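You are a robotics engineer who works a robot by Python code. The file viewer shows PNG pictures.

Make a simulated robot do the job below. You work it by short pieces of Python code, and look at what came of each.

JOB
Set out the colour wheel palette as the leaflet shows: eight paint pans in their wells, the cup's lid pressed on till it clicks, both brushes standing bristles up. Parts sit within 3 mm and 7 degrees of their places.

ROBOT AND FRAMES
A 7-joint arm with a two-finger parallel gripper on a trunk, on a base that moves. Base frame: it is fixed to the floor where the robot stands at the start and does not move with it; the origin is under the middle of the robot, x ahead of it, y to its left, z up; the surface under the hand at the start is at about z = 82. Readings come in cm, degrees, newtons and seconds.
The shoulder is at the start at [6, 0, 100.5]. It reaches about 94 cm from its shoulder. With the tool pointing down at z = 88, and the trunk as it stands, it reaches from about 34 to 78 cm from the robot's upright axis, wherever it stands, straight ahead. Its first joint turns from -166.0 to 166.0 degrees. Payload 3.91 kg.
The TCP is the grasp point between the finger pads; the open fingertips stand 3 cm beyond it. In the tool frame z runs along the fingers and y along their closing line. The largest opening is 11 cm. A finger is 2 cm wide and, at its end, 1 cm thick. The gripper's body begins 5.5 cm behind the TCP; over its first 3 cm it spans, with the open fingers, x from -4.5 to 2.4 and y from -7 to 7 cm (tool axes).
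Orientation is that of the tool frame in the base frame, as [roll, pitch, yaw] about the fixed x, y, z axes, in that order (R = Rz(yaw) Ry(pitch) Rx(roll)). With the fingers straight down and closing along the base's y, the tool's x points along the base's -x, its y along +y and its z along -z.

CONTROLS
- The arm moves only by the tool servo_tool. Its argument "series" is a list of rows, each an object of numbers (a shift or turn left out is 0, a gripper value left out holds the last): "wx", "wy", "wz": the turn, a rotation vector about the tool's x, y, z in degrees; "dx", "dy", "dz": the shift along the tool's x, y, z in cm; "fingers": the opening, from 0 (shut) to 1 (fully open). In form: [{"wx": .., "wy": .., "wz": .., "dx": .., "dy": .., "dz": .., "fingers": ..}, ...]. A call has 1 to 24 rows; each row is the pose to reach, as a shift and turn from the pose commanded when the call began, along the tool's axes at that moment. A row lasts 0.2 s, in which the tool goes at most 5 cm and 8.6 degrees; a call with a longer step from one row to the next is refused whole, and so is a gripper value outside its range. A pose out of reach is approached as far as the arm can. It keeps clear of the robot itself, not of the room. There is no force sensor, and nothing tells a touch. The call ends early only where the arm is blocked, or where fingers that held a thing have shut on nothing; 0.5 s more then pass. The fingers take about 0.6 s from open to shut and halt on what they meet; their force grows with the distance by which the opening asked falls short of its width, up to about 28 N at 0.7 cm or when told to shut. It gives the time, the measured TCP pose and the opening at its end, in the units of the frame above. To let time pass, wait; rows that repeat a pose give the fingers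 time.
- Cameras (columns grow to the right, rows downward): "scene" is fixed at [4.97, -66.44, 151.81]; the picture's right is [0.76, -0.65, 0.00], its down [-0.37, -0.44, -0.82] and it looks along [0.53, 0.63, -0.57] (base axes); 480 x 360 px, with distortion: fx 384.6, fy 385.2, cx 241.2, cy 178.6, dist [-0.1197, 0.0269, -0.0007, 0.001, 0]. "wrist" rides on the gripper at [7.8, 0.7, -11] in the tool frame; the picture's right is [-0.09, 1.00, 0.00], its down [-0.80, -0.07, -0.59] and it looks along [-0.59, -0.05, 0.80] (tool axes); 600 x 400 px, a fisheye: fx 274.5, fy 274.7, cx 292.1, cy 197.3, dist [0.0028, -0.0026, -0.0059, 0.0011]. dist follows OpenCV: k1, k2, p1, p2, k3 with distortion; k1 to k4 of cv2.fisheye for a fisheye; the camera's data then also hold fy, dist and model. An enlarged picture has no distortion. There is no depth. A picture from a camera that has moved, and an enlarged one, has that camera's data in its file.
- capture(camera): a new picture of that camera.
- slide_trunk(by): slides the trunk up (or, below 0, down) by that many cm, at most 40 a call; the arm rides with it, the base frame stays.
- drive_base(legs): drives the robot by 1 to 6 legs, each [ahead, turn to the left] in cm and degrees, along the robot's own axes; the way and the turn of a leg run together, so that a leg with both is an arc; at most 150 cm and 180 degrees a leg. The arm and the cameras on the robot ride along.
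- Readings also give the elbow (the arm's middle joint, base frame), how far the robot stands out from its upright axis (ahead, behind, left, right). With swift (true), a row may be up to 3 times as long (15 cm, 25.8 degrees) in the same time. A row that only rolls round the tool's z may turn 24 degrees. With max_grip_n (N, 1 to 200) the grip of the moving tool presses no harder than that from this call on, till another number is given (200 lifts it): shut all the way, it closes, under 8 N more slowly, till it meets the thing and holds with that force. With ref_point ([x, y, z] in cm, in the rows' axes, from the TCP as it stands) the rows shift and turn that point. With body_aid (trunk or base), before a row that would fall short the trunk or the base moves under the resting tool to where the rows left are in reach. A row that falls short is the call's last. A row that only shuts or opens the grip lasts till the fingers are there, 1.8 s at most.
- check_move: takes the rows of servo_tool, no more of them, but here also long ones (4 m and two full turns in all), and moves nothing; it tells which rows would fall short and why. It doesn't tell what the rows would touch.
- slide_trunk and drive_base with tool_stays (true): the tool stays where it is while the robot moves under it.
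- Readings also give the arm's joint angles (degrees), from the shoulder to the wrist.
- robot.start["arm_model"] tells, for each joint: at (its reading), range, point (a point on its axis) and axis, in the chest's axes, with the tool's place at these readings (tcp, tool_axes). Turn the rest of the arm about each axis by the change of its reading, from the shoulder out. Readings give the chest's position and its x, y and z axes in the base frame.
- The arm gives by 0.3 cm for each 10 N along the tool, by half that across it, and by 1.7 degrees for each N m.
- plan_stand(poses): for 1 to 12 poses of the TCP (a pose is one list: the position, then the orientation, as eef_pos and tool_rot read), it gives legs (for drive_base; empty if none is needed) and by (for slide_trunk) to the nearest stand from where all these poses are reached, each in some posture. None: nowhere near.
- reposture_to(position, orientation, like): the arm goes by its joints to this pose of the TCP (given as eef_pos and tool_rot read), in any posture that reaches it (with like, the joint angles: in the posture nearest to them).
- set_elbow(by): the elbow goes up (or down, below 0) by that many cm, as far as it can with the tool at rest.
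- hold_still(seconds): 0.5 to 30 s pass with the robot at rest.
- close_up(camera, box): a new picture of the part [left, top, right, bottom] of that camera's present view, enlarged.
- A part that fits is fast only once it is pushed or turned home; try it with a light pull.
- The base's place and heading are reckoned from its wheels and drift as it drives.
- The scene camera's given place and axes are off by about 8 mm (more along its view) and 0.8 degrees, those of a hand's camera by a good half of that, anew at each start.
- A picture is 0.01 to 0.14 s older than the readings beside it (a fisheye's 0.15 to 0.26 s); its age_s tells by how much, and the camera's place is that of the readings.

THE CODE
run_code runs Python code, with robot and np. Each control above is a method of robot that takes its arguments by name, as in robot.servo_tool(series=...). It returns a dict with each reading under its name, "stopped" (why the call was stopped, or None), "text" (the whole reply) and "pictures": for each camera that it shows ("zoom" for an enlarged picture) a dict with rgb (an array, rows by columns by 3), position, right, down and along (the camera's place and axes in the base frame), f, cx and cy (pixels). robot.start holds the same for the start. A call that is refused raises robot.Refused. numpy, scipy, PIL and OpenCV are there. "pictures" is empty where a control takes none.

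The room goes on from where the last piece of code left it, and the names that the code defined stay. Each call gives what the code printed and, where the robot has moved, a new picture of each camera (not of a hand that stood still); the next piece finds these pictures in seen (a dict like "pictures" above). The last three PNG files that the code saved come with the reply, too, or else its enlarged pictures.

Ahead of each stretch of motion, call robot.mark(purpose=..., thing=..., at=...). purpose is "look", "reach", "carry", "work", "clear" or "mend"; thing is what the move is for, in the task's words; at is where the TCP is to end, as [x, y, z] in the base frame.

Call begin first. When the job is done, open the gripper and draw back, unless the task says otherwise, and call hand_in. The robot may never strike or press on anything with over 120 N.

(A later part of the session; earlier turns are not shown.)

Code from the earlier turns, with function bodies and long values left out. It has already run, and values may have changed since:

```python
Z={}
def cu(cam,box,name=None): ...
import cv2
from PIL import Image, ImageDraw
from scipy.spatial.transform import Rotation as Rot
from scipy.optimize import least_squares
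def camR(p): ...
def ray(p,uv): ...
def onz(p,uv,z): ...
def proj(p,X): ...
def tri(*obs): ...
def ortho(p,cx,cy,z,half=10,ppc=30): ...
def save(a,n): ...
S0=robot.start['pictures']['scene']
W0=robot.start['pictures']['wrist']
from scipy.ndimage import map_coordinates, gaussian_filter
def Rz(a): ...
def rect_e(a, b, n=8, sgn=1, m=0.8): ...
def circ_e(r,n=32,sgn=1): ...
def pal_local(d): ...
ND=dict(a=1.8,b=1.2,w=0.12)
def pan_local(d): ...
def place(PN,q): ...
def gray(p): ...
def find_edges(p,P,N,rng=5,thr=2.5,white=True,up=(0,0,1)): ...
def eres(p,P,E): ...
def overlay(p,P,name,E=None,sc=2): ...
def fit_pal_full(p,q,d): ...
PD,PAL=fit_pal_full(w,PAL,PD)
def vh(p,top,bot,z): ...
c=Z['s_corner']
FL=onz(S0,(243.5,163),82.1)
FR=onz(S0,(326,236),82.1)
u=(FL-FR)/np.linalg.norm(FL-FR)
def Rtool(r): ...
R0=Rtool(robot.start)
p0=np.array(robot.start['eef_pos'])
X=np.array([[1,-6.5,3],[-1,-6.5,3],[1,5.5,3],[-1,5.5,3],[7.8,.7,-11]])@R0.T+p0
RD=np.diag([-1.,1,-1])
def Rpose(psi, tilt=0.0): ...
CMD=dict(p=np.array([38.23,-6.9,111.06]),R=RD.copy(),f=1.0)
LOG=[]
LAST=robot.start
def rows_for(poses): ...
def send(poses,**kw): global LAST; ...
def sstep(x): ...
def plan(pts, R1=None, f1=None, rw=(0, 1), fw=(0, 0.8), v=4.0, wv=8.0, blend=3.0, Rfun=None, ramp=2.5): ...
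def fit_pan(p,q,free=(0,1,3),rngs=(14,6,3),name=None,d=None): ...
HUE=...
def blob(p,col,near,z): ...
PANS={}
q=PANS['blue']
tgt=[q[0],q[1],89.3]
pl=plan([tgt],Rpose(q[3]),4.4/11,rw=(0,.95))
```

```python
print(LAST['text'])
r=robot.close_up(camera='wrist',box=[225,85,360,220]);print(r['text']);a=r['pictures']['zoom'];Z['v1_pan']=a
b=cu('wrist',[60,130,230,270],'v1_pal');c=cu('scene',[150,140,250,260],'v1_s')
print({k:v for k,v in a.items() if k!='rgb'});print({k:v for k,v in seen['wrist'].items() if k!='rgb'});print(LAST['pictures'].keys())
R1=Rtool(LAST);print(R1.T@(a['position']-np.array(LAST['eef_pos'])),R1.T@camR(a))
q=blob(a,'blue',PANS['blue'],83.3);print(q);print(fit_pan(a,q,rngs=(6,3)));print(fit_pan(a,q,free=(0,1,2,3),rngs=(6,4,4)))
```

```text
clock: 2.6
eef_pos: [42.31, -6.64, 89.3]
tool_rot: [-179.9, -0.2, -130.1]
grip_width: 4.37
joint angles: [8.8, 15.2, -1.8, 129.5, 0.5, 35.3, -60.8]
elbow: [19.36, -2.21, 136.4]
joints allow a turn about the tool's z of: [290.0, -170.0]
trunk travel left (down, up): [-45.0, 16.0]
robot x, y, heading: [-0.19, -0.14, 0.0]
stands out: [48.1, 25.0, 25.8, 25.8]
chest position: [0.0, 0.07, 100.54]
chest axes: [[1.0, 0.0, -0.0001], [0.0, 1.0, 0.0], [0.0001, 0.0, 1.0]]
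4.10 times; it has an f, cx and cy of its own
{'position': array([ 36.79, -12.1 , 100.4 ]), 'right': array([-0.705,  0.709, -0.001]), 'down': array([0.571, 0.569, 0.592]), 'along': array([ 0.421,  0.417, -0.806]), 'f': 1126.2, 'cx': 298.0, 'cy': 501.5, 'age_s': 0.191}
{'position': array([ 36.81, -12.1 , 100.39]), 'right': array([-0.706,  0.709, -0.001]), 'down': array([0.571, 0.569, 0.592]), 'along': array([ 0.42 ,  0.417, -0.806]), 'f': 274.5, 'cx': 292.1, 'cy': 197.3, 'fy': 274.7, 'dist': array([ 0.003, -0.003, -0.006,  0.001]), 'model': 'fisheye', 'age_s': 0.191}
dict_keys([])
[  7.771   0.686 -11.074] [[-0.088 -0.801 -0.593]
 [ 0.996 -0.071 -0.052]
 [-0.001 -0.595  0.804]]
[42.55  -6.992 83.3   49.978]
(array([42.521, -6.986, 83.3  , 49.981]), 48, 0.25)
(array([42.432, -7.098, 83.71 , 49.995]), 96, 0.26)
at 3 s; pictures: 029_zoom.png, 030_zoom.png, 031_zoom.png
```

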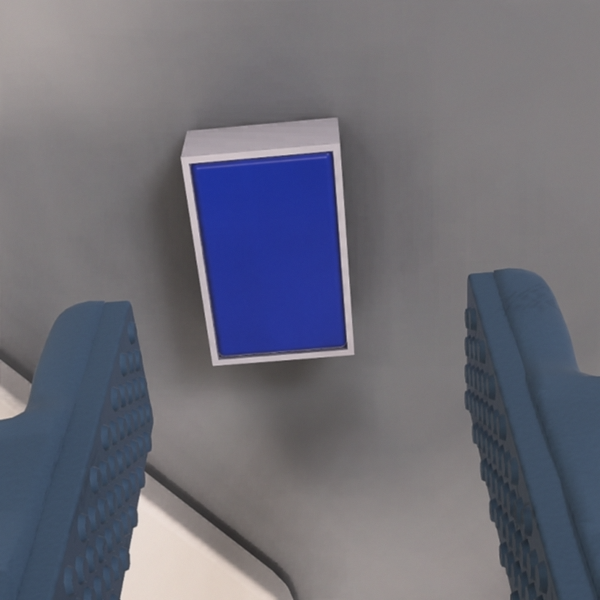

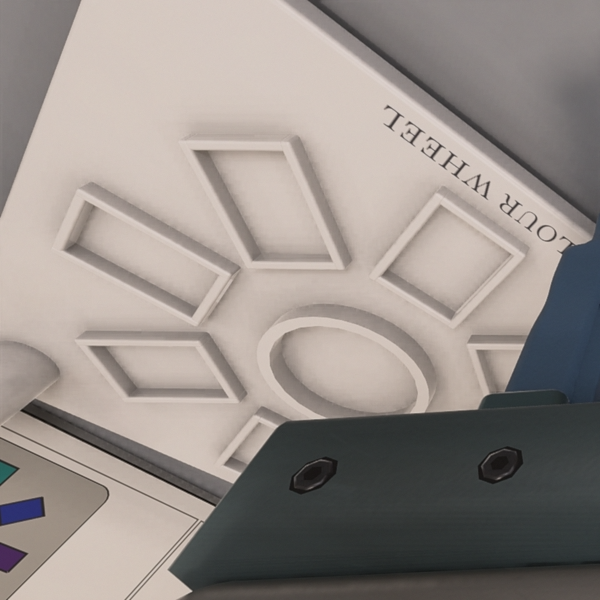

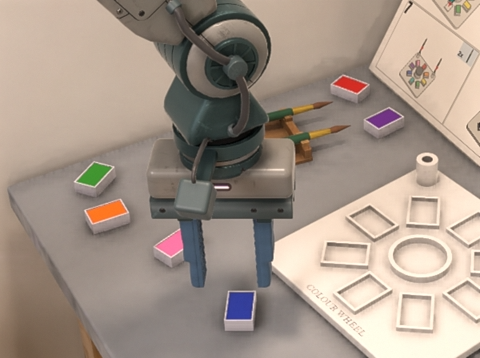

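```python
CT=np.array([7.8,0.69,-11.0])
CR=Rot.from_matrix(np.array([RD.T@camR(W0)])).as_matrix()[0]
CR=Rot.from_matrix(np.array([[-0.0878,-0.8010,-0.5922],[0.9961,-0.0706,-0.0522],[0,-0.5945,0.8041]])).as_matrix()
def toolpose(p):
    R=Rot.from_matrix(camR(p)).as_matrix()@CR.T;return np.array(p['position'])-R@CT,R
def iswrist(p): return np.linalg.norm(np.array(p['position'])-S0['position'])>1
CAL=dict(w=np.zeros(6),s=np.zeros(6))
def cor(p,c=None):
    gray(p);o=dict(p)
    if '_R' not in p: p['_R']=Rot.from_matrix(camR(p)).as_matrix()
    R=p['_R']
    if iswrist(p):
        c=CAL['w'] if c is None else c;o['position']=p['position']+R@CR.T@c[:3]
    else:
        c=CAL['s'] if c is None else c;o['position']=p['position']+R@c[:3]
    R=R@Rot.from_rotvec(c[3:],degrees=True).as_matrix();o['right'],o['down'],o['along']=R.T;return o
for n,p,c in(('start',W0,(np.array([38.23,-6.9,111.06]),RD)),('v1',Z['v1_pan'],(CMD['p'],CMD['R']))):
    t,R=toolpose(p);print(n,t,t-c[0],Rot.from_matrix(R@c[1].T).as_rotvec(degrees=True))
def crop(p,u,v,h=25,s=8):
    a=p['rgb'][v-h:v+h,u-h:u+h].astype(float);a=np.clip((a/255)**.7*255,0,255).astype(np.uint8)
    im=Image.fromarray(a).resize((2*h*s,2*h*s),Image.BICUBIC);d=ImageDraw.Draw(im);c=(h+.5)*s
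    d.line([c-6,c,c+6,c],fill=(255,0,0));d.line([c,c-6,c,c+6],fill=(255,0,0));return np.array(im)
FO=[('w_fL',1,-1,11.0,(389,114)),('w_fL',-1,-1,11.0,(433,243)),('w_fR',1,1,11.0,(118,116)),('w_fR',-1,1,11.0,(99,241)),
    ('v1_pan',1,-1,4.4,(131,301)),('v1_pan',-1,-1,4.4,(153,418)),('v1_pan',1,1,4.4,(468,274)),('v1_pan',-1,1,4.4,(467,392))]
cs=[crop(Z[f[0]],*f[4],h=20,s=7) for f in FO];save(np.vstack([np.hstack(cs[:4]),np.hstack(cs[4:])]),'c.png')
```

```text
start [ 38.185  -6.814 111.014] [-0.045  0.086 -0.046] [-0.031 -0.026  0.012]
v1 [42.331 -6.608 89.38 ] [0.038 0.29  0.08 ] [-0.149  0.061 -0.147]
at 3 s; pictures: c.png
```

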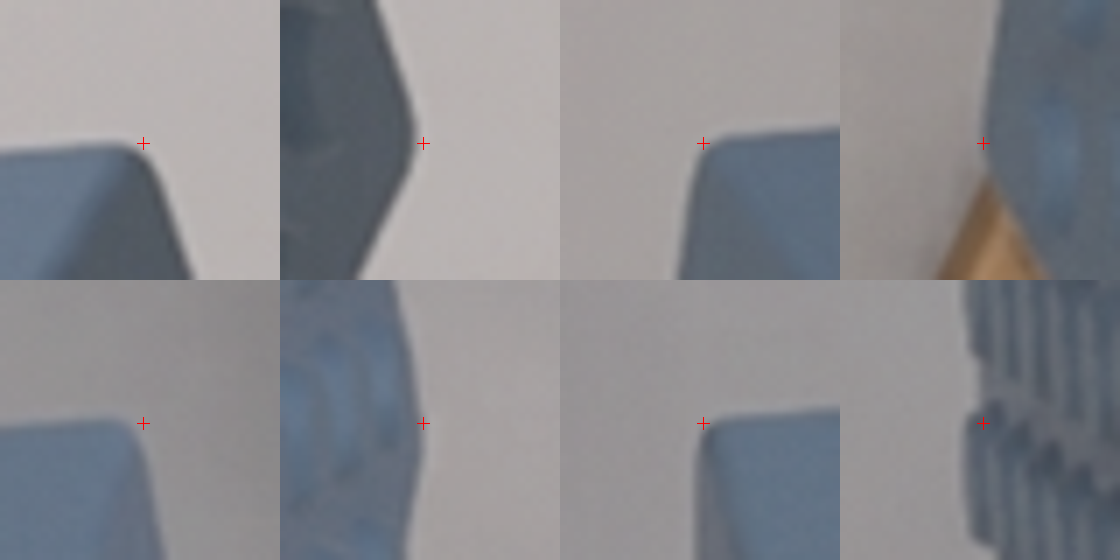

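```python
FO=[('w_fL',1,-1,11.0,(389,113.7)),('w_fL',-1,-1,11.0,(432.7,243)),('w_fR',1,1,11.0,(118,115)),('w_fR',-1,1,11.0,(98.8,242.5)),
    ('v1_pan',1,-1,4.4,(129.7,300)),('v1_pan',-1,-1,4.4,(153,419)),('v1_pan',1,1,4.4,(467.3,273.4))]
def fit_pal(p,q,free=(0,1,2,3),rngs=(12,6,3),name=None):
    q=np.array(q,float);free=list(free);L=pal_local(PD)
    def mk(x): qq=q.copy();qq[free]=x;return qq
    x=q[free]
    for rng in rngs:
        P,N=place(L,mk(x));E=find_edges(p,P,N,rng)
        s=least_squares(lambda x:eres(p,place(L,mk(x))[0],E),x,loss='cauchy',f_scale=max(.5,rng/5));x=s.x
    if name: overlay(p,place(L,mk(x))[0],name,E,1)
    return mk(x),len(E[0]),round(float(np.median(abs(s.fun))),2)
OBS=[]  # (picture, view id, object, edges)
def add_obs(name,view,obj,q0=None,rngs=None,ov=None):
    p=cor(Z[name])
    if obj=='pal': r=fit_pal(p,PAL if q0 is None else q0,rngs=rngs or (12,8,4,3),name=ov);P,N=place(pal_local(PD),r[0])
    else: r=fit_pan(p,blob(p,obj,PANS[obj],PANS[obj][2]),free=(0,1,2,3),rngs=rngs or (5,3,2),name=ov);P,N=place(pan_local(ND),r[0])
    E=find_edges(p,P,N,3);e=abs(eres(p,P,E))<1.8;E=tuple(k[e] for k in E)
    OBS.append((name,view,obj,E));print(name,obj,r,e.sum())
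ND['w']=0.13
add_obs('w_wells',0,'pal');add_obs('v1_pal',1,'pal',ov='a.png');add_obs('s_pal','s','pal',q0=[57.3,-6.6,83.4,-.8],rngs=(8,6,4,3),ov='b.png')
add_obs('w_blue',0,'blue');add_obs('v1_pan',1,'blue');add_obs('s_pans','s','blue',rngs=(3,2))
for c in('pink','orange','green','yellow'): add_obs('w_pans',0,c,rngs=(3,2));add_obs('s_pans','s',c,rngs=(3,2))
for c,n in(('red','s_br'),('purple','s_br'),('teal','s_far')): add_obs(n,'s',c,rngs=(3,2))
def BA(show=True):
    global PAL
    cols=sorted({o[2] for o in OBS}-{'pal'});views=sorted({o[1] for o in OBS}-{'s'});pk=list(PD);nk=list(ND)
    x0=np.r_[CAL['w'],CAL['s'],PAL,[PD[k] for k in pk],[ND[k] for k in nk],PANS[cols[0]][2],np.ravel([PANS[c][[0,1,3]] for c in cols]),np.zeros(6*len(views)),[.06,0.97]]
    def un(x):
        i=16;pd=dict(zip(pk,x[i:i+len(pk)]));i+=len(pk);nd=dict(zip(nk,x[i:i+3]));i+=3;z=x[i];i+=1
        pn={c:np.array([x[i+3*j],x[i+3*j+1],z,x[i+3*j+2]]) for j,c in enumerate(cols)};i+=3*len(cols)
        vs={v:x[i+6*j:i+6*j+6] for j,v in enumerate(views)}
        return x[:6],x[6:12],x[12:16],pd,nd,pn,vs,x[-2:]
    def f(x,det=False):
        cw,cs,pal,pd,nd,pn,vs,fg=un(x);PP=place(pal_local(pd),pal)[0];L=pan_local(nd);out=[]
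        for name,v,obj,E in OBS:
            p=cor(Z[name],cs if v=='s' else cw+vs[v]);e=eres(p,PP if obj=='pal' else place(L,pn[obj])[0],E)
            if det: print(name,obj,len(e),round(float(np.sqrt(np.mean(e**2))),2),end='; ')
            out.append(e/np.sqrt(max(1,len(e)/40))/.6)
        for name,sx,sy,w,uv in FO:
            t,R=toolpose(Z[name]);e=(proj(cor(Z[name],cw),t+R@[sx*fg[1],sy*(w/2+fg[0]),3])[0]-uv);out.append(e/1.5)
            if det: print(e,end=' ')
        out+=[cw/[.3,.3,.3,.4,.4,.4],cs/[.6,.6,1,.6,.6,.6],(fg-[.06,1])/[.05,.05]]+[v/[.025,.025,.025,.05,.05,.05] for v in vs.values()]
        return np.concatenate(out)
    s=least_squares(f,x0,loss='soft_l1',f_scale=2,max_nfev=15);cw,cs,pal,pd,nd,pn,vs,fg=un(s.x)
    sd=np.sqrt(np.diag(np.linalg.inv(s.jac.T@s.jac)))
    CAL.update(w=cw.copy(),s=cs.copy());PAL=pal.copy();PD.update(pd);ND.update(nd);PANS.update(pn)
    if show: f(s.x,True)
    print('\nCAL',CAL,'sd',sd[:6],'\nPAL',PAL,sd[12:16],{k:round(float(v),3) for k,v in {**PD,**ND}.items()},fg)
    print(pn);print(vs)
BA()
```

```text
w_wells pal (array([57.887, -7.027, 83.399, -0.827]), 529, 0.14) 522
v1_pal pal (array([57.051, -6.912, 83.983,  0.232]), 39, 0.76) 36
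s_pal pal (array([58.354, -5.393, 82.103, -0.918]), 535, 0.18) 535
w_blue blue (array([42.175, -6.881, 83.75 , 50.046]), 96, 0.49) 96
v1_pan blue (array([42.412, -7.118, 83.762, 49.993]), 96, 0.43) 96
s_pans blue (array([42.119, -6.335, 83.177, 49.909]), 96, 0.16) 96
w_pans pink (array([42.393,  3.458, 83.945, 10.124]), 96, 0.18) 96
s_pans pink (array([42.408,  4.042, 83.17 , 10.028]), 96, 0.15) 96
w_pans orange (array([ 39.736,  11.407,  83.905, -11.239]), 96, 0.2) 96
s_pans orange (array([ 39.748,  12.013,  83.144, -11.216]), 92, 0.19) 92
w_pans green (array([41.712, 17.243, 83.835, 28.506]), 96, 0.09) 96
s_pans green (array([41.639, 17.669, 83.243, 28.085]), 90, 0.33) 91
w_pans yellow (array([ 48.083,  13.756,  83.907, -47.419]), 95, 0.12) 95
s_pans yellow (array([ 47.946,  14.055,  83.382, -47.436]), 89, 0.31) 89
s_br red (array([ 71.194,  14.052,  83.003, -74.24 ]), 90, 0.35) 92
s_br purple (array([69.877,  6.904, 82.896,  0.153]), 96, 0.32) 96
s_far teal (array([ 76.625, -32.154,  82.809,  80.877]), 96, 0.14) 96
w_wells pal 522 0.61; v1_pal pal 36 4.57; s_pal pal 535 0.43; w_blue blue 96 0.46; v1_pan blue 96 0.61; s_pans blue 96 0.4; w_pans pink 96 0.11; s_pans pink 96 0.27; w_pans orange 96 0.1; s_pans orange 92 0.37; w_pans green 96 0.13; s_pans green 91 0.41; w_pans yellow 95 0.25; s_pans yellow 89 0.44; s_br red 92 0.45; s_br purple 96 0.4; s_far teal 96 0.32; [0.491 1.064] [0.371 0.481] [-2.248 -1.373] [-1.127 -1.691] [-1.608  0.466] [-1.164  2.436] [-0.114 -0.604] 
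CAL {'w': array([-0.262, -0.064,  0.203,  0.104, -0.091,  0.02 ]), 's': array([ 0.385,  0.11 , -0.131,  0.13 , -0.025, -0.024])} sd [0.042 0.033 0.065 0.097 0.111 0.091] 
PAL [57.58  -6.803 83.576 -0.852] [0.243 0.065 0.174 0.124] {'R': 6.634, 'ao': 2.097, 'bo': 1.506, 'ai': 1.843, 'bi': 1.25, 'ri': 2.418, 'ro': 2.826, 'rz': 0.281, 'px': 8.256, 'py': 8.286, 'pz': 2.233, 'pi': 0.523, 'po': 1.042, 'a': 1.794, 'b': 1.201, 'w': 0.121} [0.071 0.964]
{'blue': array([42.309, -6.708, 83.474, 50.013]), 'green': array([41.851, 17.378, 83.474, 28.514]), 'orange': array([ 39.904,  11.579,  83.474, -11.197]), 'pink': array([42.577,  3.64 , 83.474, 10.128]), 'purple': array([69.769,  6.281, 83.474,  0.224]), 'red': array([ 71.19 ,  13.533,  83.474, -74.123]), 'teal': array([ 76.359, -32.632,  83.474,  80.915]), 'yellow': array([ 48.242,  13.932,  83.474, -47.421])}
{0: array([-0.017,  0.136,  0.24 ,  0.037,  0.236, -0.026]), 1: array([ 0.026,  0.446, -0.052,  0.034, -0.056,  0.091])}
at 3 s; pictures: a.png, b.png
```

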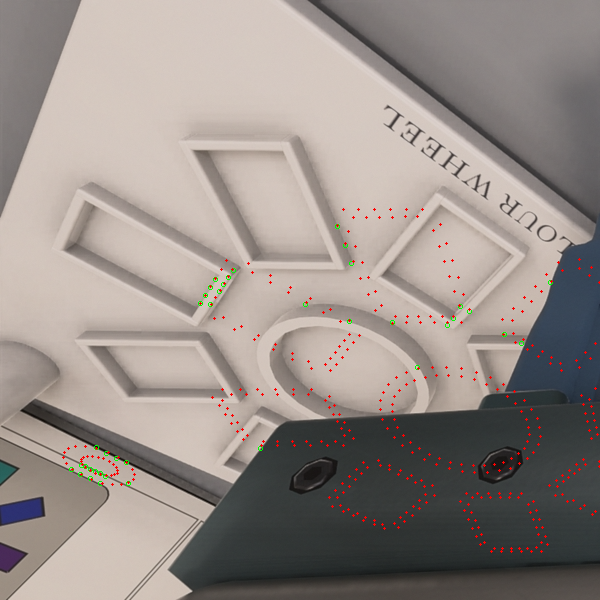

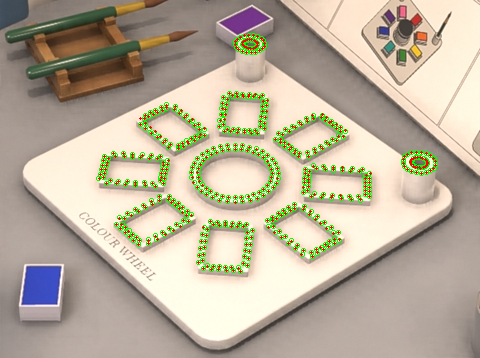

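```python
S1=robot.capture(camera='scene')['pictures']['scene']
save(np.hstack([ortho(cor(S0),60,-10,83.4,32,11),ortho(cor(S1),60,-10,83.4,32,11)]),'o1.png')
z=cu('scene',[200,180,320,270],'s_pal1');save(z['rgb'],'a.png')
p=cor(Z['v1_pal']);print(onz(p,[(438,192),(524,256),(452,328),(371,274)],83.5),onz(p,[(180,143),(289,144),(346,269),(240,268)],83.5))
```

```text
[[ 49.542 -12.255  83.5  ]
 [ 49.676  -9.227  83.5  ]
 [ 53.904  -9.335  83.5  ]
 [ 53.715 -12.313  83.5  ]] [[ 53.23  -18.117  83.5  ]
 [ 51.116 -15.949  83.5  ]
 [ 54.091 -12.965  83.5  ]
 [ 56.433 -15.372  83.5  ]]
at 3 s; pictures: o1.png, a.png
```

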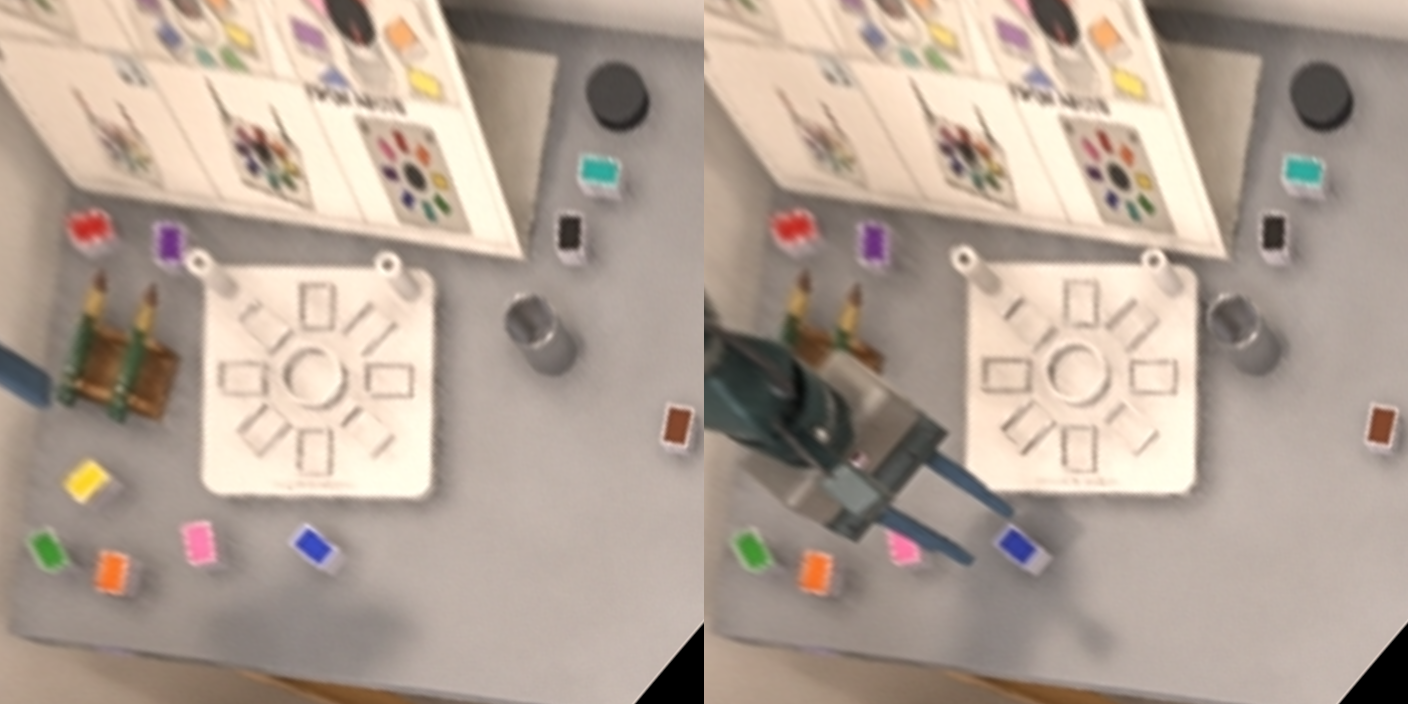

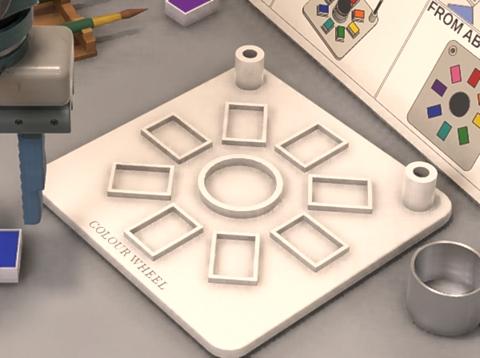

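```python
CAL['w'][:]=0
print(fit_pal(cor(Z['s_pal1']),[57.8,-12.2,83.576,-.5],free=(0,1,3),rngs=(8,6,4,3)))
z=cu('scene',[200,180,320,270],'s_pal1');r=fit_pal(cor(z),[57.8,-12.2,83.576,-.5],free=(0,1,3),rngs=(8,6,4,3),name='b.png');print(r)
a=cu('wrist',[225,85,360,220],'v1_pan2');b=cu('wrist',[50,130,220,270],'v1_pal');print(a['position'],b['position'])
print(fit_pal(cor(b),r[0],rngs=(16,12,6,4,3),name='a.png'))
```

```text
(array([ 57.904, -12.216,  83.576,  -0.75 ]), 536, 0.17)
(array([ 57.904, -12.216,  83.576,  -0.749]), 536, 0.16)
[ 36.79 -12.1  100.4 ] [ 36.79 -12.1  100.4 ]
(array([ 57.521, -11.405,  83.979,  -0.75 ]), 119, 0.37)
at 3 s; pictures: b.png, a.png
```

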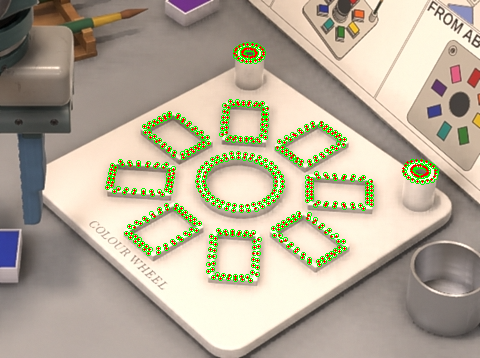

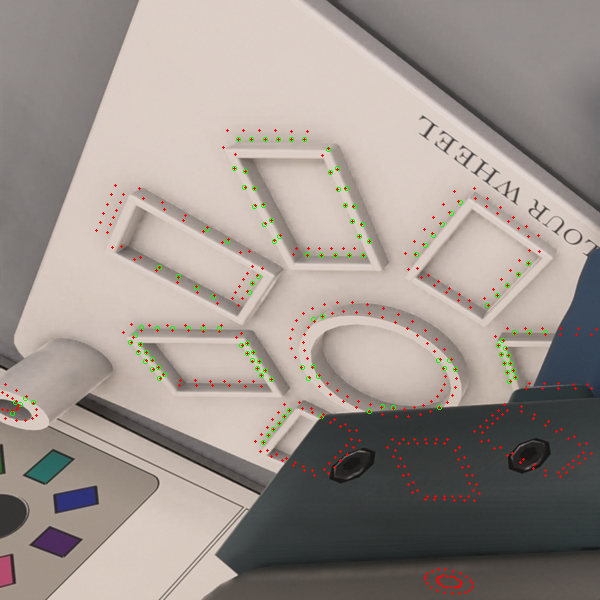

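```python
r=robot.hold_still(seconds=1.0);print(r['clock'],r['eef_pos'],r['tool_rot'])
z=cu('scene',[200,180,320,270],'s_pal1');r=fit_pal(cor(z),[57.8,-12.2,83.576,-.5],free=(0,1,3),rngs=(8,6,4,3),name='b.png');print(r)
a=cu('wrist',[225,85,360,220],'v1_pan2');b=cu('wrist',[40,130,210,270],'v1_pal');print(a['position'],b['position'])
print(fit_pal(cor(b),r[0],rngs=(16,12,6,4,3),name='a.png'))
```

```text
3.8 [42.29, -6.64, 89.33] [-179.9, -0.2, -130.1]
(array([ 57.904, -12.216,  83.576,  -0.749]), 536, 0.17)
[ 36.79 -12.1  100.42] [ 36.79 -12.1  100.42]
(array([ 57.606, -12.253,  83.929,  -0.629]), 145, 0.68)
at 4 s; pictures: scene, wrist, b.png, a.png
```

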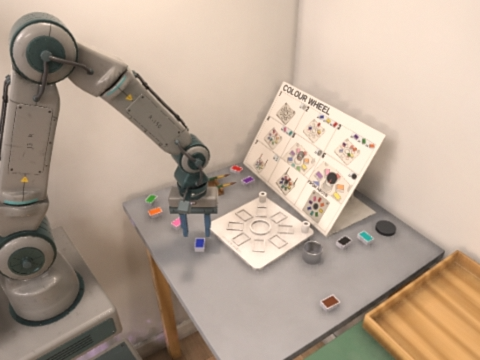

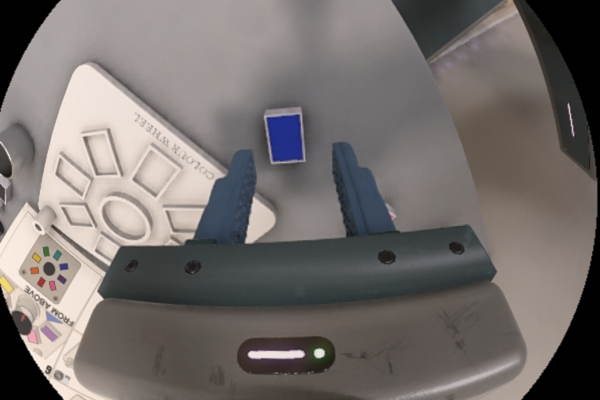

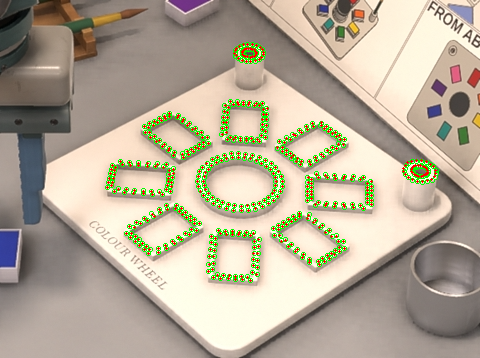

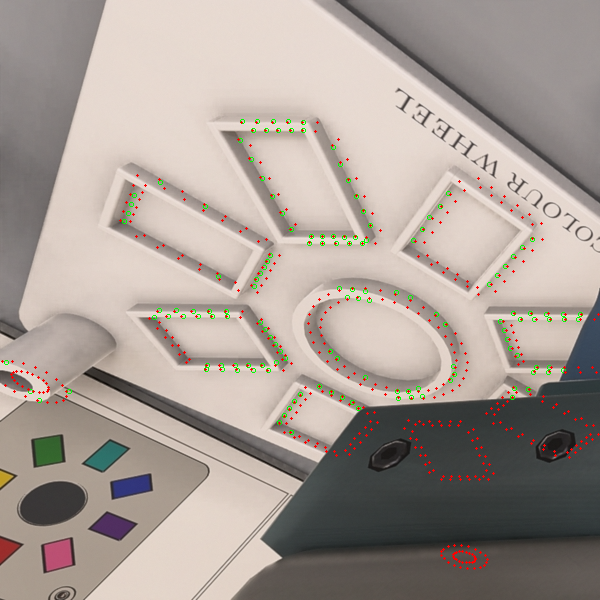

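```python
def coarse(p,L,q,span=.7,step=.05,zs=(0,),dl=.06,yaws=(0,)):
    g=gray(p);best=(-1e9,None)
    for dyaw in yaws:
      q1=np.array(q,float);q1[3]+=dyaw;P,N=place(L,q1)
      uv=proj(p,P);ok=(uv[:,0]>0)&(uv[:,0]<g.shape[1])&(uv[:,1]>0)&(uv[:,1]<g.shape[0])&(((P-p['position'])@p['along'])>1);P,N=P[ok],N[ok]
      for dz in zs:
        for dx in np.arange(-span,span+1e-6,step):
            for dy in np.arange(-span,span+1e-6,step):
                d=np.array([dx,dy,dz]);a=proj(p,P+d+dl*N);b=proj(p,P+d-dl*N)
                ga=map_coordinates(g,a.T[::-1],order=1,mode='nearest');gb=map_coordinates(g,b.T[::-1],order=1,mode='nearest')
                s=(np.clip(ga-gb,-15,15)*(ga>100)).sum()
                if s>best[0]: qq=q1.copy();qq[:3]+=d;best=(s,qq)
    return best[1]
PALS={'pal0':PAL.copy(),'pal1':np.array([57.904,-12.216,83.576,-.749])};CUR='pal1'
OBS=[(n,v,'pal0' if o=='pal' else o,E) for n,v,o,E in OBS if n not in('v1_pal','v1_pan')]
def add_obs(name,view,obj,rngs=None,ov=None,span=.6):
    p=cor(Z[name])
    if obj[:3]=='pal': r=fit_pal(p,coarse(p,pal_local(PD),PALS[obj],span),rngs=rngs or (6,4,3,3),name=ov);P,N=place(pal_local(PD),r[0])
    else: r=fit_pan(p,blob(p,obj,PANS[obj],PANS[obj][2]),free=(0,1,2,3),rngs=rngs or (6,4,3,2),name=ov);P,N=place(pan_local(ND),r[0])
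    E=find_edges(p,P,N,3);e=abs(eres(p,P,E))<1.8;E=tuple(k[e] for k in E)
    OBS.append((name,view,obj,E));print(name,obj,r,e.sum());return r[0]
def BA(show=True):
    global PAL
    objs={o[2] for o in OBS};cols=sorted(o for o in objs if o[:3]!='pal');pals=sorted(o for o in objs if o[:3]=='pal');views=sorted({o[1] for o in OBS}-{'s'});pk=list(PD);nk=list(ND)
    x0=np.r_[CAL['w'],CAL['s'],PALS[pals[0]][2],PANS[cols[0]][2],np.ravel([PALS[c][[0,1,3]] for c in pals]),[PD[k] for k in pk],[ND[k] for k in nk],np.ravel([PANS[c][[0,1,3]] for c in cols]),np.zeros(6*len(views)),[.06,0.97]]
    def un(x):
        i=14;pl={c:np.array([x[i+3*j],x[i+3*j+1],x[12],x[i+3*j+2]]) for j,c in enumerate(pals)};i+=3*len(pals)
        pd=dict(zip(pk,x[i:i+len(pk)]));i+=len(pk);nd=dict(zip(nk,x[i:i+3]));i+=3
        pn={c:np.array([x[i+3*j],x[i+3*j+1],x[13],x[i+3*j+2]]) for j,c in enumerate(cols)};i+=3*len(cols)
        vs={v:x[i+6*j:i+6*j+6] for j,v in enumerate(views)}
        return x[:6],x[6:12],pl,pd,nd,pn,vs,x[-2:]
    cache={}
    def f(x,det=False):
        cw,cs,pl,pd,nd,pn,vs,fg=un(x);key=tuple(pd.values())+tuple(nd.values())
        if key not in cache: cache[key]=(pal_local(pd),pan_local(nd))
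        LP,L=cache[key];out=[]
        for name,v,obj,E in OBS:
            p=cor(Z[name],cs if v=='s' else cw+vs[v]);e=eres(p,place(LP,pl[obj])[0] if obj in pl else place(L,pn[obj])[0],E)
            if det: print(name,obj,len(e),round(float(np.sqrt(np.mean(e**2))),2),end='; ')
            out.append(e/np.sqrt(max(1,len(e)/40))/.6)
        for name,sx,sy,w,uv in FO:
            t,R=toolpose(Z[name]);e=(proj(cor(Z[name],cw),t+R@[sx*fg[1],sy*(w/2+fg[0]),3])[0]-uv);out.append(e/1.5)
            if det: print(e,end=' ')
        out+=[cw/[.3,.3,.3,.4,.4,.4],cs/[.6,.6,1,.6,.6,.6],(fg-[.06,1])/[.05,.05]]+[v/[.04,.04,.04,.07,.07,.07] for v in vs.values()]
        return np.concatenate(out)
    s=least_squares(f,x0,max_nfev=8);cw,cs,pl,pd,nd,pn,vs,fg=un(s.x)
    sd=np.sqrt(np.diag(np.linalg.inv(s.jac.T@s.jac)))
    CAL.update(w=cw.copy(),s=cs.copy());PALS.update(pl);PAL=PALS[CUR].copy();PD.update(pd);ND.update(nd);PANS.update(pn)
    if show: f(s.x,True)
    print('\nCAL',CAL,'sd',sd[:6],'\nPAL',PAL,'pan z',s.x[13].round(3),sd[12:14],{k:round(float(v),3) for k,v in {**PD,**ND}.items()},fg)
    if show: print(pn)
    for k,v in vs.items(): print(k,v)
    return vs
add_obs('v1_pal',1,'pal1',ov='a.png');add_obs('s_pal1','s','pal1');add_obs('v1_pan2',1,'blue')
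vs=BA()
```

```text
v1_pal pal1 (array([ 58.044, -12.721,  83.933,  -0.577]), 361, 0.41) 358
s_pal1 pal1 (array([ 57.924, -12.196,  83.55 ,  -0.748]), 536, 0.17) 536
v1_pan2 blue (array([42.44 , -7.114, 83.723, 50.028]), 96, 0.27) 96
w_wells pal0 522 0.26; s_pal pal0 535 0.17; w_blue blue 96 0.3; s_pans blue 96 0.32; w_pans pink 96 0.13; s_pans pink 96 0.28; w_pans orange 96 0.08; s_pans orange 92 0.37; w_pans green 96 0.11; s_pans green 91 0.41; w_pans yellow 95 0.24; s_pans yellow 89 0.44; s_br red 92 0.45; s_br purple 96 0.38; s_far teal 96 0.25; v1_pal pal1 358 0.39; s_pal1 pal1 536 0.17; v1_pan2 blue 96 0.31; [ 0.124 -0.067] [ 0.014 -0.71 ] [-0.521 -0.177] [-0.204 -0.74 ] [-0.39  -0.004] [-0.241  1.867] [ 0.233 -0.026] 
CAL {'w': array([-0.209, -0.086,  0.326, -0.276, -0.006, -0.113]), 's': array([ 0.68 ,  0.115, -0.983,  0.205,  0.092, -0.256])} sd [0.035 0.026 0.056 0.074 0.089 0.081] 
PAL [ 58.401 -12.557  83.59   -0.507] pan z 83.346 [0.094 0.093] {'R': 6.696, 'ao': 2.126, 'bo': 1.531, 'ai': 1.865, 'bi': 1.262, 'ri': 2.443, 'ro': 2.848, 'rz': 0.267, 'px': 8.41, 'py': 8.394, 'pz': 2.162, 'pi': 0.532, 'po': 1.049, 'a': 1.807, 'b': 1.208, 'w': 0.121} [0.052 0.961]
{'blue': array([42.678, -6.96 , 83.346, 50.125]), 'green': array([42.199, 17.293, 83.346, 28.66 ]), 'orange': array([ 40.239,  11.454,  83.346, -11.063]), 'pink': array([42.945,  3.47 , 83.346, 10.263]), 'purple': array([70.503,  6.273, 83.346,  0.476]), 'red': array([ 71.928,  13.598,  83.346, -73.767]), 'teal': array([ 77.298, -33.014,  83.346,  81.052]), 'yellow': array([ 48.663,  13.856,  83.346, -47.224])}
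0 [-0.05   0.023 -0.001 -0.025  0.041  0.04 ]
1 [ 0.049  0.027  0.002  0.021  0.003 -0.025]
at 4 s; pictures: a.png
```

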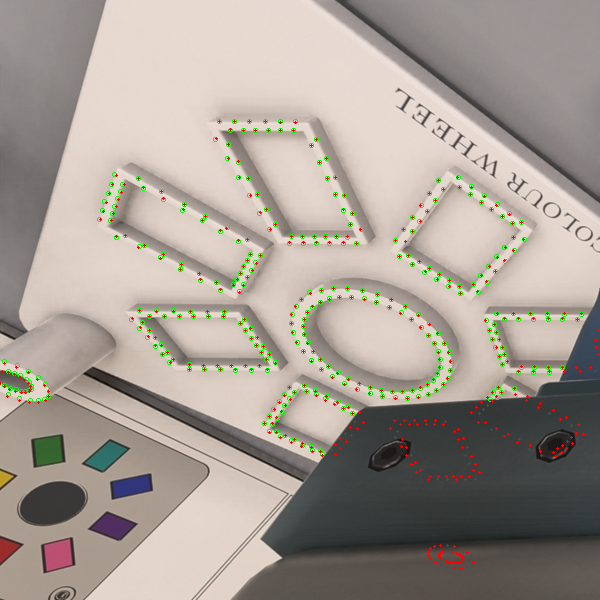

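```python
def vprof(p,A,B,depth=2.0,n=25):
    # brightness down the vertical face under the top edge A-B
    dz=np.arange(-.2,depth,.01);t=np.linspace(.2,.8,n)
    X=(A[None]*(1-t[:,None])+B[None]*t[:,None])[None]-dz[:,None,None]*np.array([0,0,1.])
    v=map_coordinates(gray(p),proj(p,X.reshape(-1,3)).T[::-1],order=1).reshape(len(dz),n).mean(1);g=np.gradient(v)
    i=[k for k in range(1,len(g)-1) if abs(g[k])>=abs(g[k-1]) and abs(g[k])>abs(g[k+1])];i=sorted(i,key=lambda k:-abs(g[k]))[:4]
    return [(round(float(dz[k]),2),round(float(g[k]),1)) for k in sorted(i)]
p=cor(Z['v1_pan2'],CAL['w']+vs[1]);q=PANS['blue']
A,B=[q[:3]+Rz(q[3])@[-ND['a'],s*ND['b'],0] for s in(1,-1)];print('pan',vprof(p,A,B),vprof(cor(Z['s_pans']),A,B))
p=cor(Z['v1_pal'],CAL['w']+vs[1])
for k in(180,225):
    for xx,yy in((PD['R']+PD['ao'],PD['bo']),(PD['R']-PD['ai'],PD['bi'])):
        A,B=[PAL[:3]+Rz(PAL[3]+k)@[xx,s*yy,0] for s in(1,-1)];print('rim',k,vprof(p,A,B,1.0),vprof(cor(Z['s_pal1']),A,B,1.0))
print(toolpose(Z['v1_pan2'])[0],CMD['p'])
```

```text
pan [(-0.02, -2.7), (0.94, -0.3), (1.18, -4.8), (1.35, 0.6)] [(-0.15, 8.6), (0.0, -3.1), (0.11, -1.9), (1.18, -3.6)]
rim 180 [(-0.15, 0.7), (0.02, -3.0), (0.47, 1.3), (0.62, 0.6)] [(0.03, -2.4), (0.48, 1.1), (0.93, 0.5)]
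rim 180 [(-0.14, 0.7), (0.01, -4.8), (0.45, 2.8), (0.6, 0.7)] [(0.01, -3.0), (0.47, 1.5), (0.52, 1.4), (0.66, 0.6)]
rim 225 [(-0.01, -1.6), (0.17, -0.4), (0.77, 0.4), (0.87, 0.3)] [(0.01, -3.7), (0.45, 2.4), (0.84, 0.6)]
rim 225 [(0.0, -3.4), (0.4, 1.6), (0.49, 2.0), (0.55, 0.8)] [(0.0, -4.3), (0.44, 2.8), (0.83, 0.7)]
[42.332 -6.61  89.399] [42.293 -6.898 89.3  ]
at 4 s; pictures: none, as the robot has not moved
```

```python
WELL=dict(red=0,orange=-45,yellow=-90,green=-135,teal=180,blue=135,purple=90,pink=45)
def well(col,pal=None):
    pal=PAL if pal is None else pal;return pal[:3]+Rz(pal[3]+WELL[col])@[PD['R'],0,0],pal[3]+WELL[col]
def near180(a,ref): return ref+(a-ref+90)%180-90
def grip(f,n=1,**kw): return send([(CMD['p'],CMD['R'],f)]*n,**kw)
OFF=toolpose(Z['v1_pan2'])[0]-CMD['p']
q=PANS['blue'];g=np.array([q[0],q[1],85.70])
robot.mark(purpose='reach',thing='blue paint pan',at=g.tolist())
send(plan([g-OFF],Rpose(q[3]),v=2))
r=grip(0,max_grip_n=15)
assert 1.9<r['grip_width']<2.7
c,a=well('blue');psi=near180(a,-45);h=np.array([c[0],c[1],88.0])
robot.mark(purpose='carry',thing='blue paint pan',at=[c[0],c[1],86.7])
pl=plan([CMD['p']+[0,0,4.5],h-OFF+[0,0,2],h-OFF],Rpose(psi),rw=(.08,.95),blend=2)
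send(pl)
def shot(name,box=[220,115,370,265]):
    return cu('wrist',box,name)
import time;time.sleep(.4)
z=shot('v2');print(toolpose(z)[0]-CMD['p'])
```

```text
t 4.9 pos [42.64, -7.17, 85.41] err [ 0.002  0.077 -0.191] [-0.217  0.052 -0.225] grip 4.37 stopped None q [9.6, 20.8, -1.6, 130.0, 0.8, 29.2, -61.7]
t 6.2 pos [42.64, -7.17, 85.4] err [ 0.002  0.077 -0.201] [-0.218  0.051  0.175] grip 2.31 stopped None q [9.7, 20.9, -1.5, 130.0, 0.7, 29.2, -61.9]
t 9.8 pos [53.72, -8.19, 87.92] err [ 0.051 -0.122  0.019] [ 0.001  0.141 -0.093] grip 2.31 stopped None q [-5.9, 30.9, -19.9, 108.0, 14.6, 43.7, 23.5]
[-0.056 -0.131  0.021]
at 10 s; pictures: scene, wrist, 045_zoom.png
```

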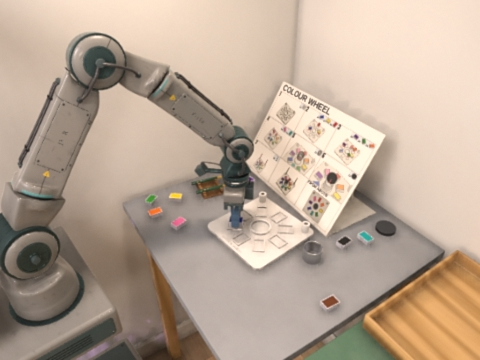

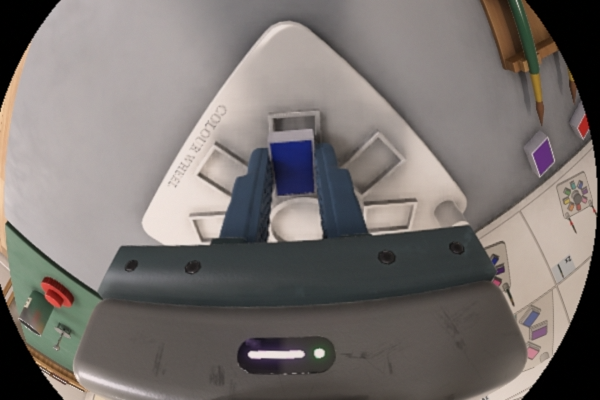

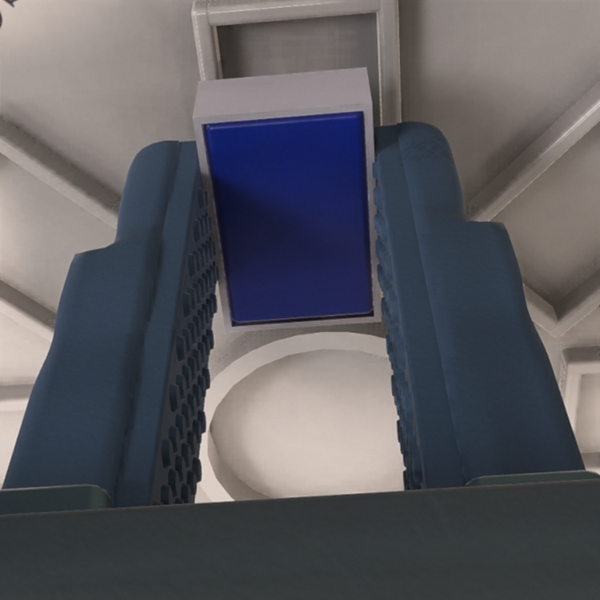

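```python
WTH=[70]
def find_edges(p,P,N,rng=5,thr=2.0,white=True,up=(0,0,1)):
    g=gray(p);uv=proj(p,P);T=np.cross(N,up)
    t=proj(p,P+.01*T)-uv;t/=np.linalg.norm(t,axis=1,keepdims=True)
    n=np.c_[-t[:,1],t[:,0]];n*=np.sign(((proj(p,P+.01*N)-uv)*n).sum(1))[:,None]
    s=np.arange(-rng,rng+.01,.25);pts=uv[:,None]+s[None,:,None]*n[:,None]
    v=np.mean([map_coordinates(g,[(pts+k*t[:,None])[...,1],(pts+k*t[:,None])[...,0]],order=3,mode='nearest') for k in(-2,-1,0,1,2)],0)
    gr=np.gradient(v,.25,axis=1);i=gr.argmax(1);ok=(i>0)&(i<len(s)-1);i=np.clip(i,1,len(s)-2);ar=np.arange(len(i))
    a,b,c=gr[ar,i-1],gr[ar,i],gr[ar,i+1];off=s[i]+.25*np.clip(.5*(a-c)/np.minimum(a-2*b+c,-1e-9),-1,1)
    q=uv+off[:,None]*n;H,W=g.shape
    ok&=(b>thr)&(q[:,0]>4)&(q[:,0]<W-5)&(q[:,1]>4)&(q[:,1]<H-5)&(((P-p['position'])@p['along'])>1)
    if white:
        qq=np.clip(np.round(q+2*n),0,[W-1,H-1]).astype(int);col=p['rgb'][qq[:,1],qq[:,0]].astype(float)
        ok&=(col.min(1)>WTH[0])&(col[:,0]>.85*col[:,2])
    if iswrist(p):  # behind the gripper's body
        d=(P-p['position'])@camR(p)@CR.T;ok&=d[:,0]>-0.93*d[:,2]
    return np.where(ok)[0],q[ok],n[ok]
def held_pan(name,col,ov=None):
    p=cor(Z[name]);t,R=toolpose(Z[name]);c=t+R@[0,0,2.3]
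    q=blob(p,col,c,c[2]);best=None
    r=fit_pan(p,q,free=(0,1,2,3),rngs=(10,6,4,3))
    r6=fit_pan(p,np.r_[r[0],0,0],free=range(6),rngs=(4,3),name=ov)
    return r,r6
z=cu('wrist',[165,85,425,260],'v2w')
rp=fit_pal(cor(z),coarse(cor(z),pal_local(PD),PAL,.5),rngs=(5,3,3),name='a.png');print(rp)
r,r6=held_pan('v2','blue','b.png');print(r,r6)
t,R=toolpose(Z['v2']);print('in tool',R.T@(r[0][:3]-t));print(well('blue',rp[0]),well('blue',rp[0])[0]-r[0][:3])
z=cu('scene',[200,180,320,270],'s');print(fit_pal(cor(z),PAL,free=(0,1,3),rngs=(4,3)),PAL)
```

```text
(array([ 58.311, -12.71 ,  83.319,  -0.597]), 151, 0.32)
(array([ 53.654,  -8.248,  85.81 , -45.529]), 66, 0.24) (array([ 53.682,  -8.275,  85.742, -45.521,  -0.228,  -0.642]), 67, 0.22)
in tool [-0.063 -0.002  2.112]
(array([53.626, -7.926, 83.319]), np.float64(134.4033516117493)) [-0.028  0.322 -2.491]
(array([ 58.404, -12.563,  83.59 ,  -0.506]), 178, 0.12) [ 58.401 -12.557  83.59   -0.507]
at 10 s; pictures: a.png, b.png
```

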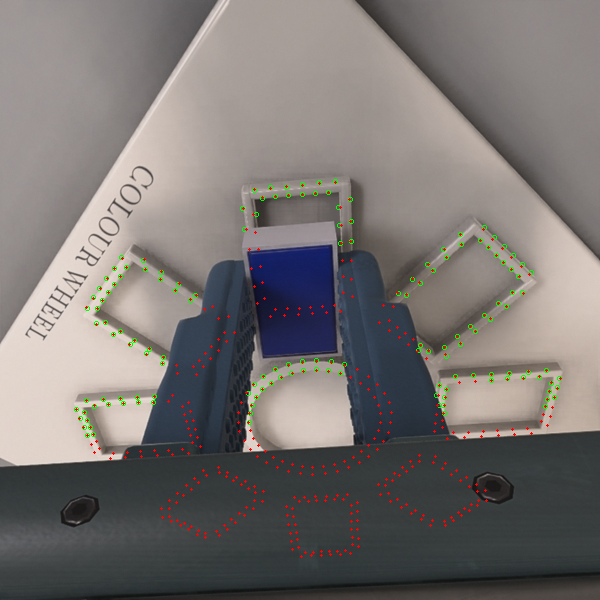

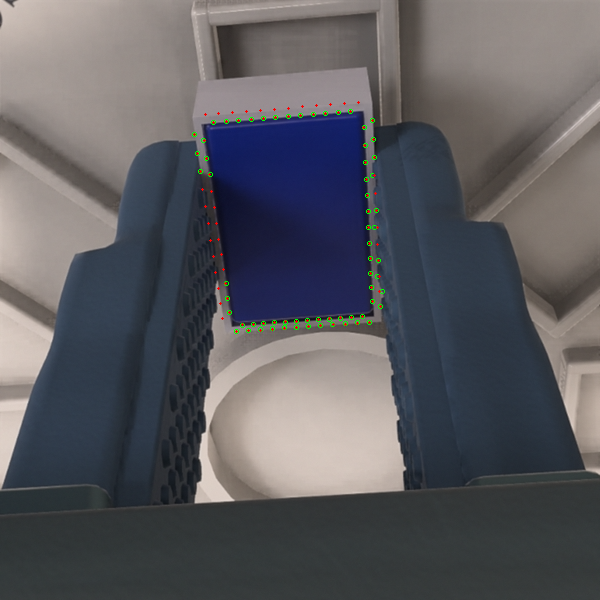

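```python
prev=(CMD['p'].copy(),toolpose(Z['v2'])[0],well('blue',rp[0])[0]-r[0][:3])
send(plan([CMD['p']+[-0.04,0.335,-0.95]],v=1));time.sleep(.4)
def measure(col,n,ov=True):
    z=shot(n);w=cu('wrist',[165,85,425,260],n+'w')
    rp=max([fit_pal(cor(w),coarse(cor(w),pal_local(PD),PAL+[0,0,dz,0],.5),rngs=(5,3,3)) for dz in(0,-.3)],key=lambda r:r[1])
    rp=fit_pal(cor(w),rp[0],rngs=(3,2),name='a.png' if ov else None)
    r,r6=held_pan(n,col,'b.png' if ov else None);t,R=toolpose(z);c,a=well(col,rp[0])
    d=c-r[0][:3];da=near180(a,r[0][3])-r[0][3]
    print('pal',rp,'\npan',r,r6,'\nin tool',R.T@(r[0][:3]-t),'read-cmd',t-CMD['p'],'\nwell-pan',d,'gap',round(-d[2]-1.2,3),'dyaw',round(da,2))
    return d,da,r6[0]
d,da,_=measure('blue','v3')
print('cmd moved',CMD['p']-prev[0],'read moved',toolpose(Z['v3'])[0]-prev[1],'seen moved',prev[2]-d)
```

```text
t 10.8 pos [53.68, -7.74, 86.76] err [ 0.051 -0.007 -0.191] [-0.069  0.213 -0.093] grip 2.31 stopped None q [-6.0, 31.9, -19.5, 108.5, 15.1, 42.2, 23.6]
pal (array([ 58.192, -12.598,  83.439,  -0.533]), 114, 0.28) 
pan (array([ 53.587,  -7.774,  84.737, -45.521]), 64, 0.34) (array([ 53.61 ,  -7.797,  84.68 , -45.55 ,  -0.41 ,  -0.611]), 65, 0.18) 
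in tool [-0.07  -0.002  2.114] read-cmd [-0.08   0.015 -0.099] 
well-pan [-0.086 -0.046 -1.299] gap 0.099 dyaw -0.01
cmd moved [-0.04   0.335 -0.95 ] read moved [-0.065  0.481 -1.07 ] seen moved [ 0.057  0.367 -1.192]
at 11 s; pictures: scene, wrist, a.png, b.png
```

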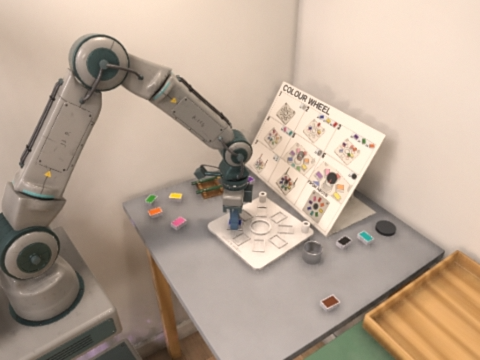

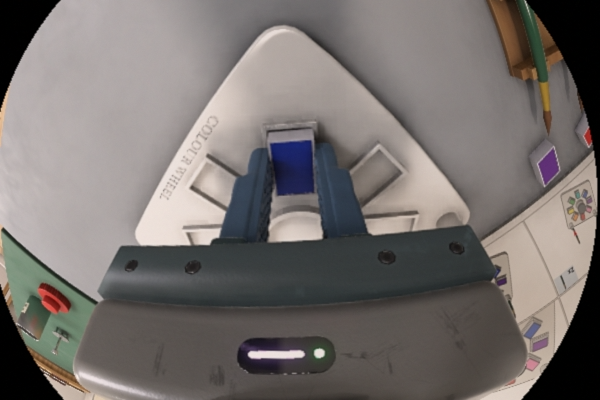

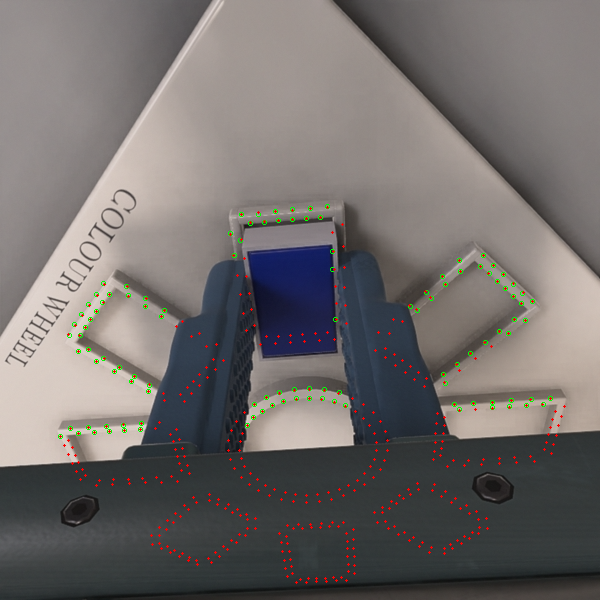

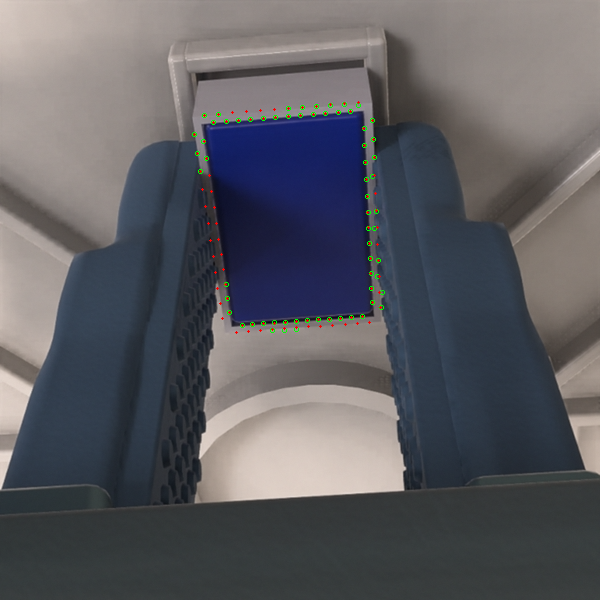

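```python
prev=(CMD['p'].copy(),toolpose(Z['v3'])[0],d)
p=CMD['p'];s=np.array([-0.06,-0.035,0])
send([(p+s+[0,0,k],CMD['R'],0) for k in(0,-.08,-.18,-.28)]);time.sleep(.4)
d,da,_=measure('blue','v4')
print('cmd moved',CMD['p']-prev[0],'read moved',toolpose(Z['v4'])[0]-prev[1],'seen moved',prev[2]-d)
```

```text
t 11.7 pos [53.61, -7.76, 86.74] err [0.041 0.008 0.069] [-0.141  0.001 -0.094] grip 2.31 stopped None q [-5.8, 32.0, -19.3, 108.7, 15.2, 41.9, 23.3]
pal (array([ 58.323, -12.551,  83.556,  -0.563]), 89, 0.32) 
pan (array([ 53.636,  -7.825,  84.496, -45.552]), 67, 0.34) (array([ 53.657,  -7.846,  84.442, -45.538,  -0.362,  -0.635]), 65, 0.26) 
in tool [-0.074 -0.001  2.118] read-cmd [ 0.019 -0.001 -0.057] 
well-pan [-0.002  0.056 -0.941] gap -0.259 dyaw -0.01
cmd moved [-0.06  -0.035 -0.28 ] read moved [ 0.039 -0.051 -0.238] seen moved [-0.084 -0.101 -0.358]
at 12 s; pictures: scene, wrist, a.png, b.png
```

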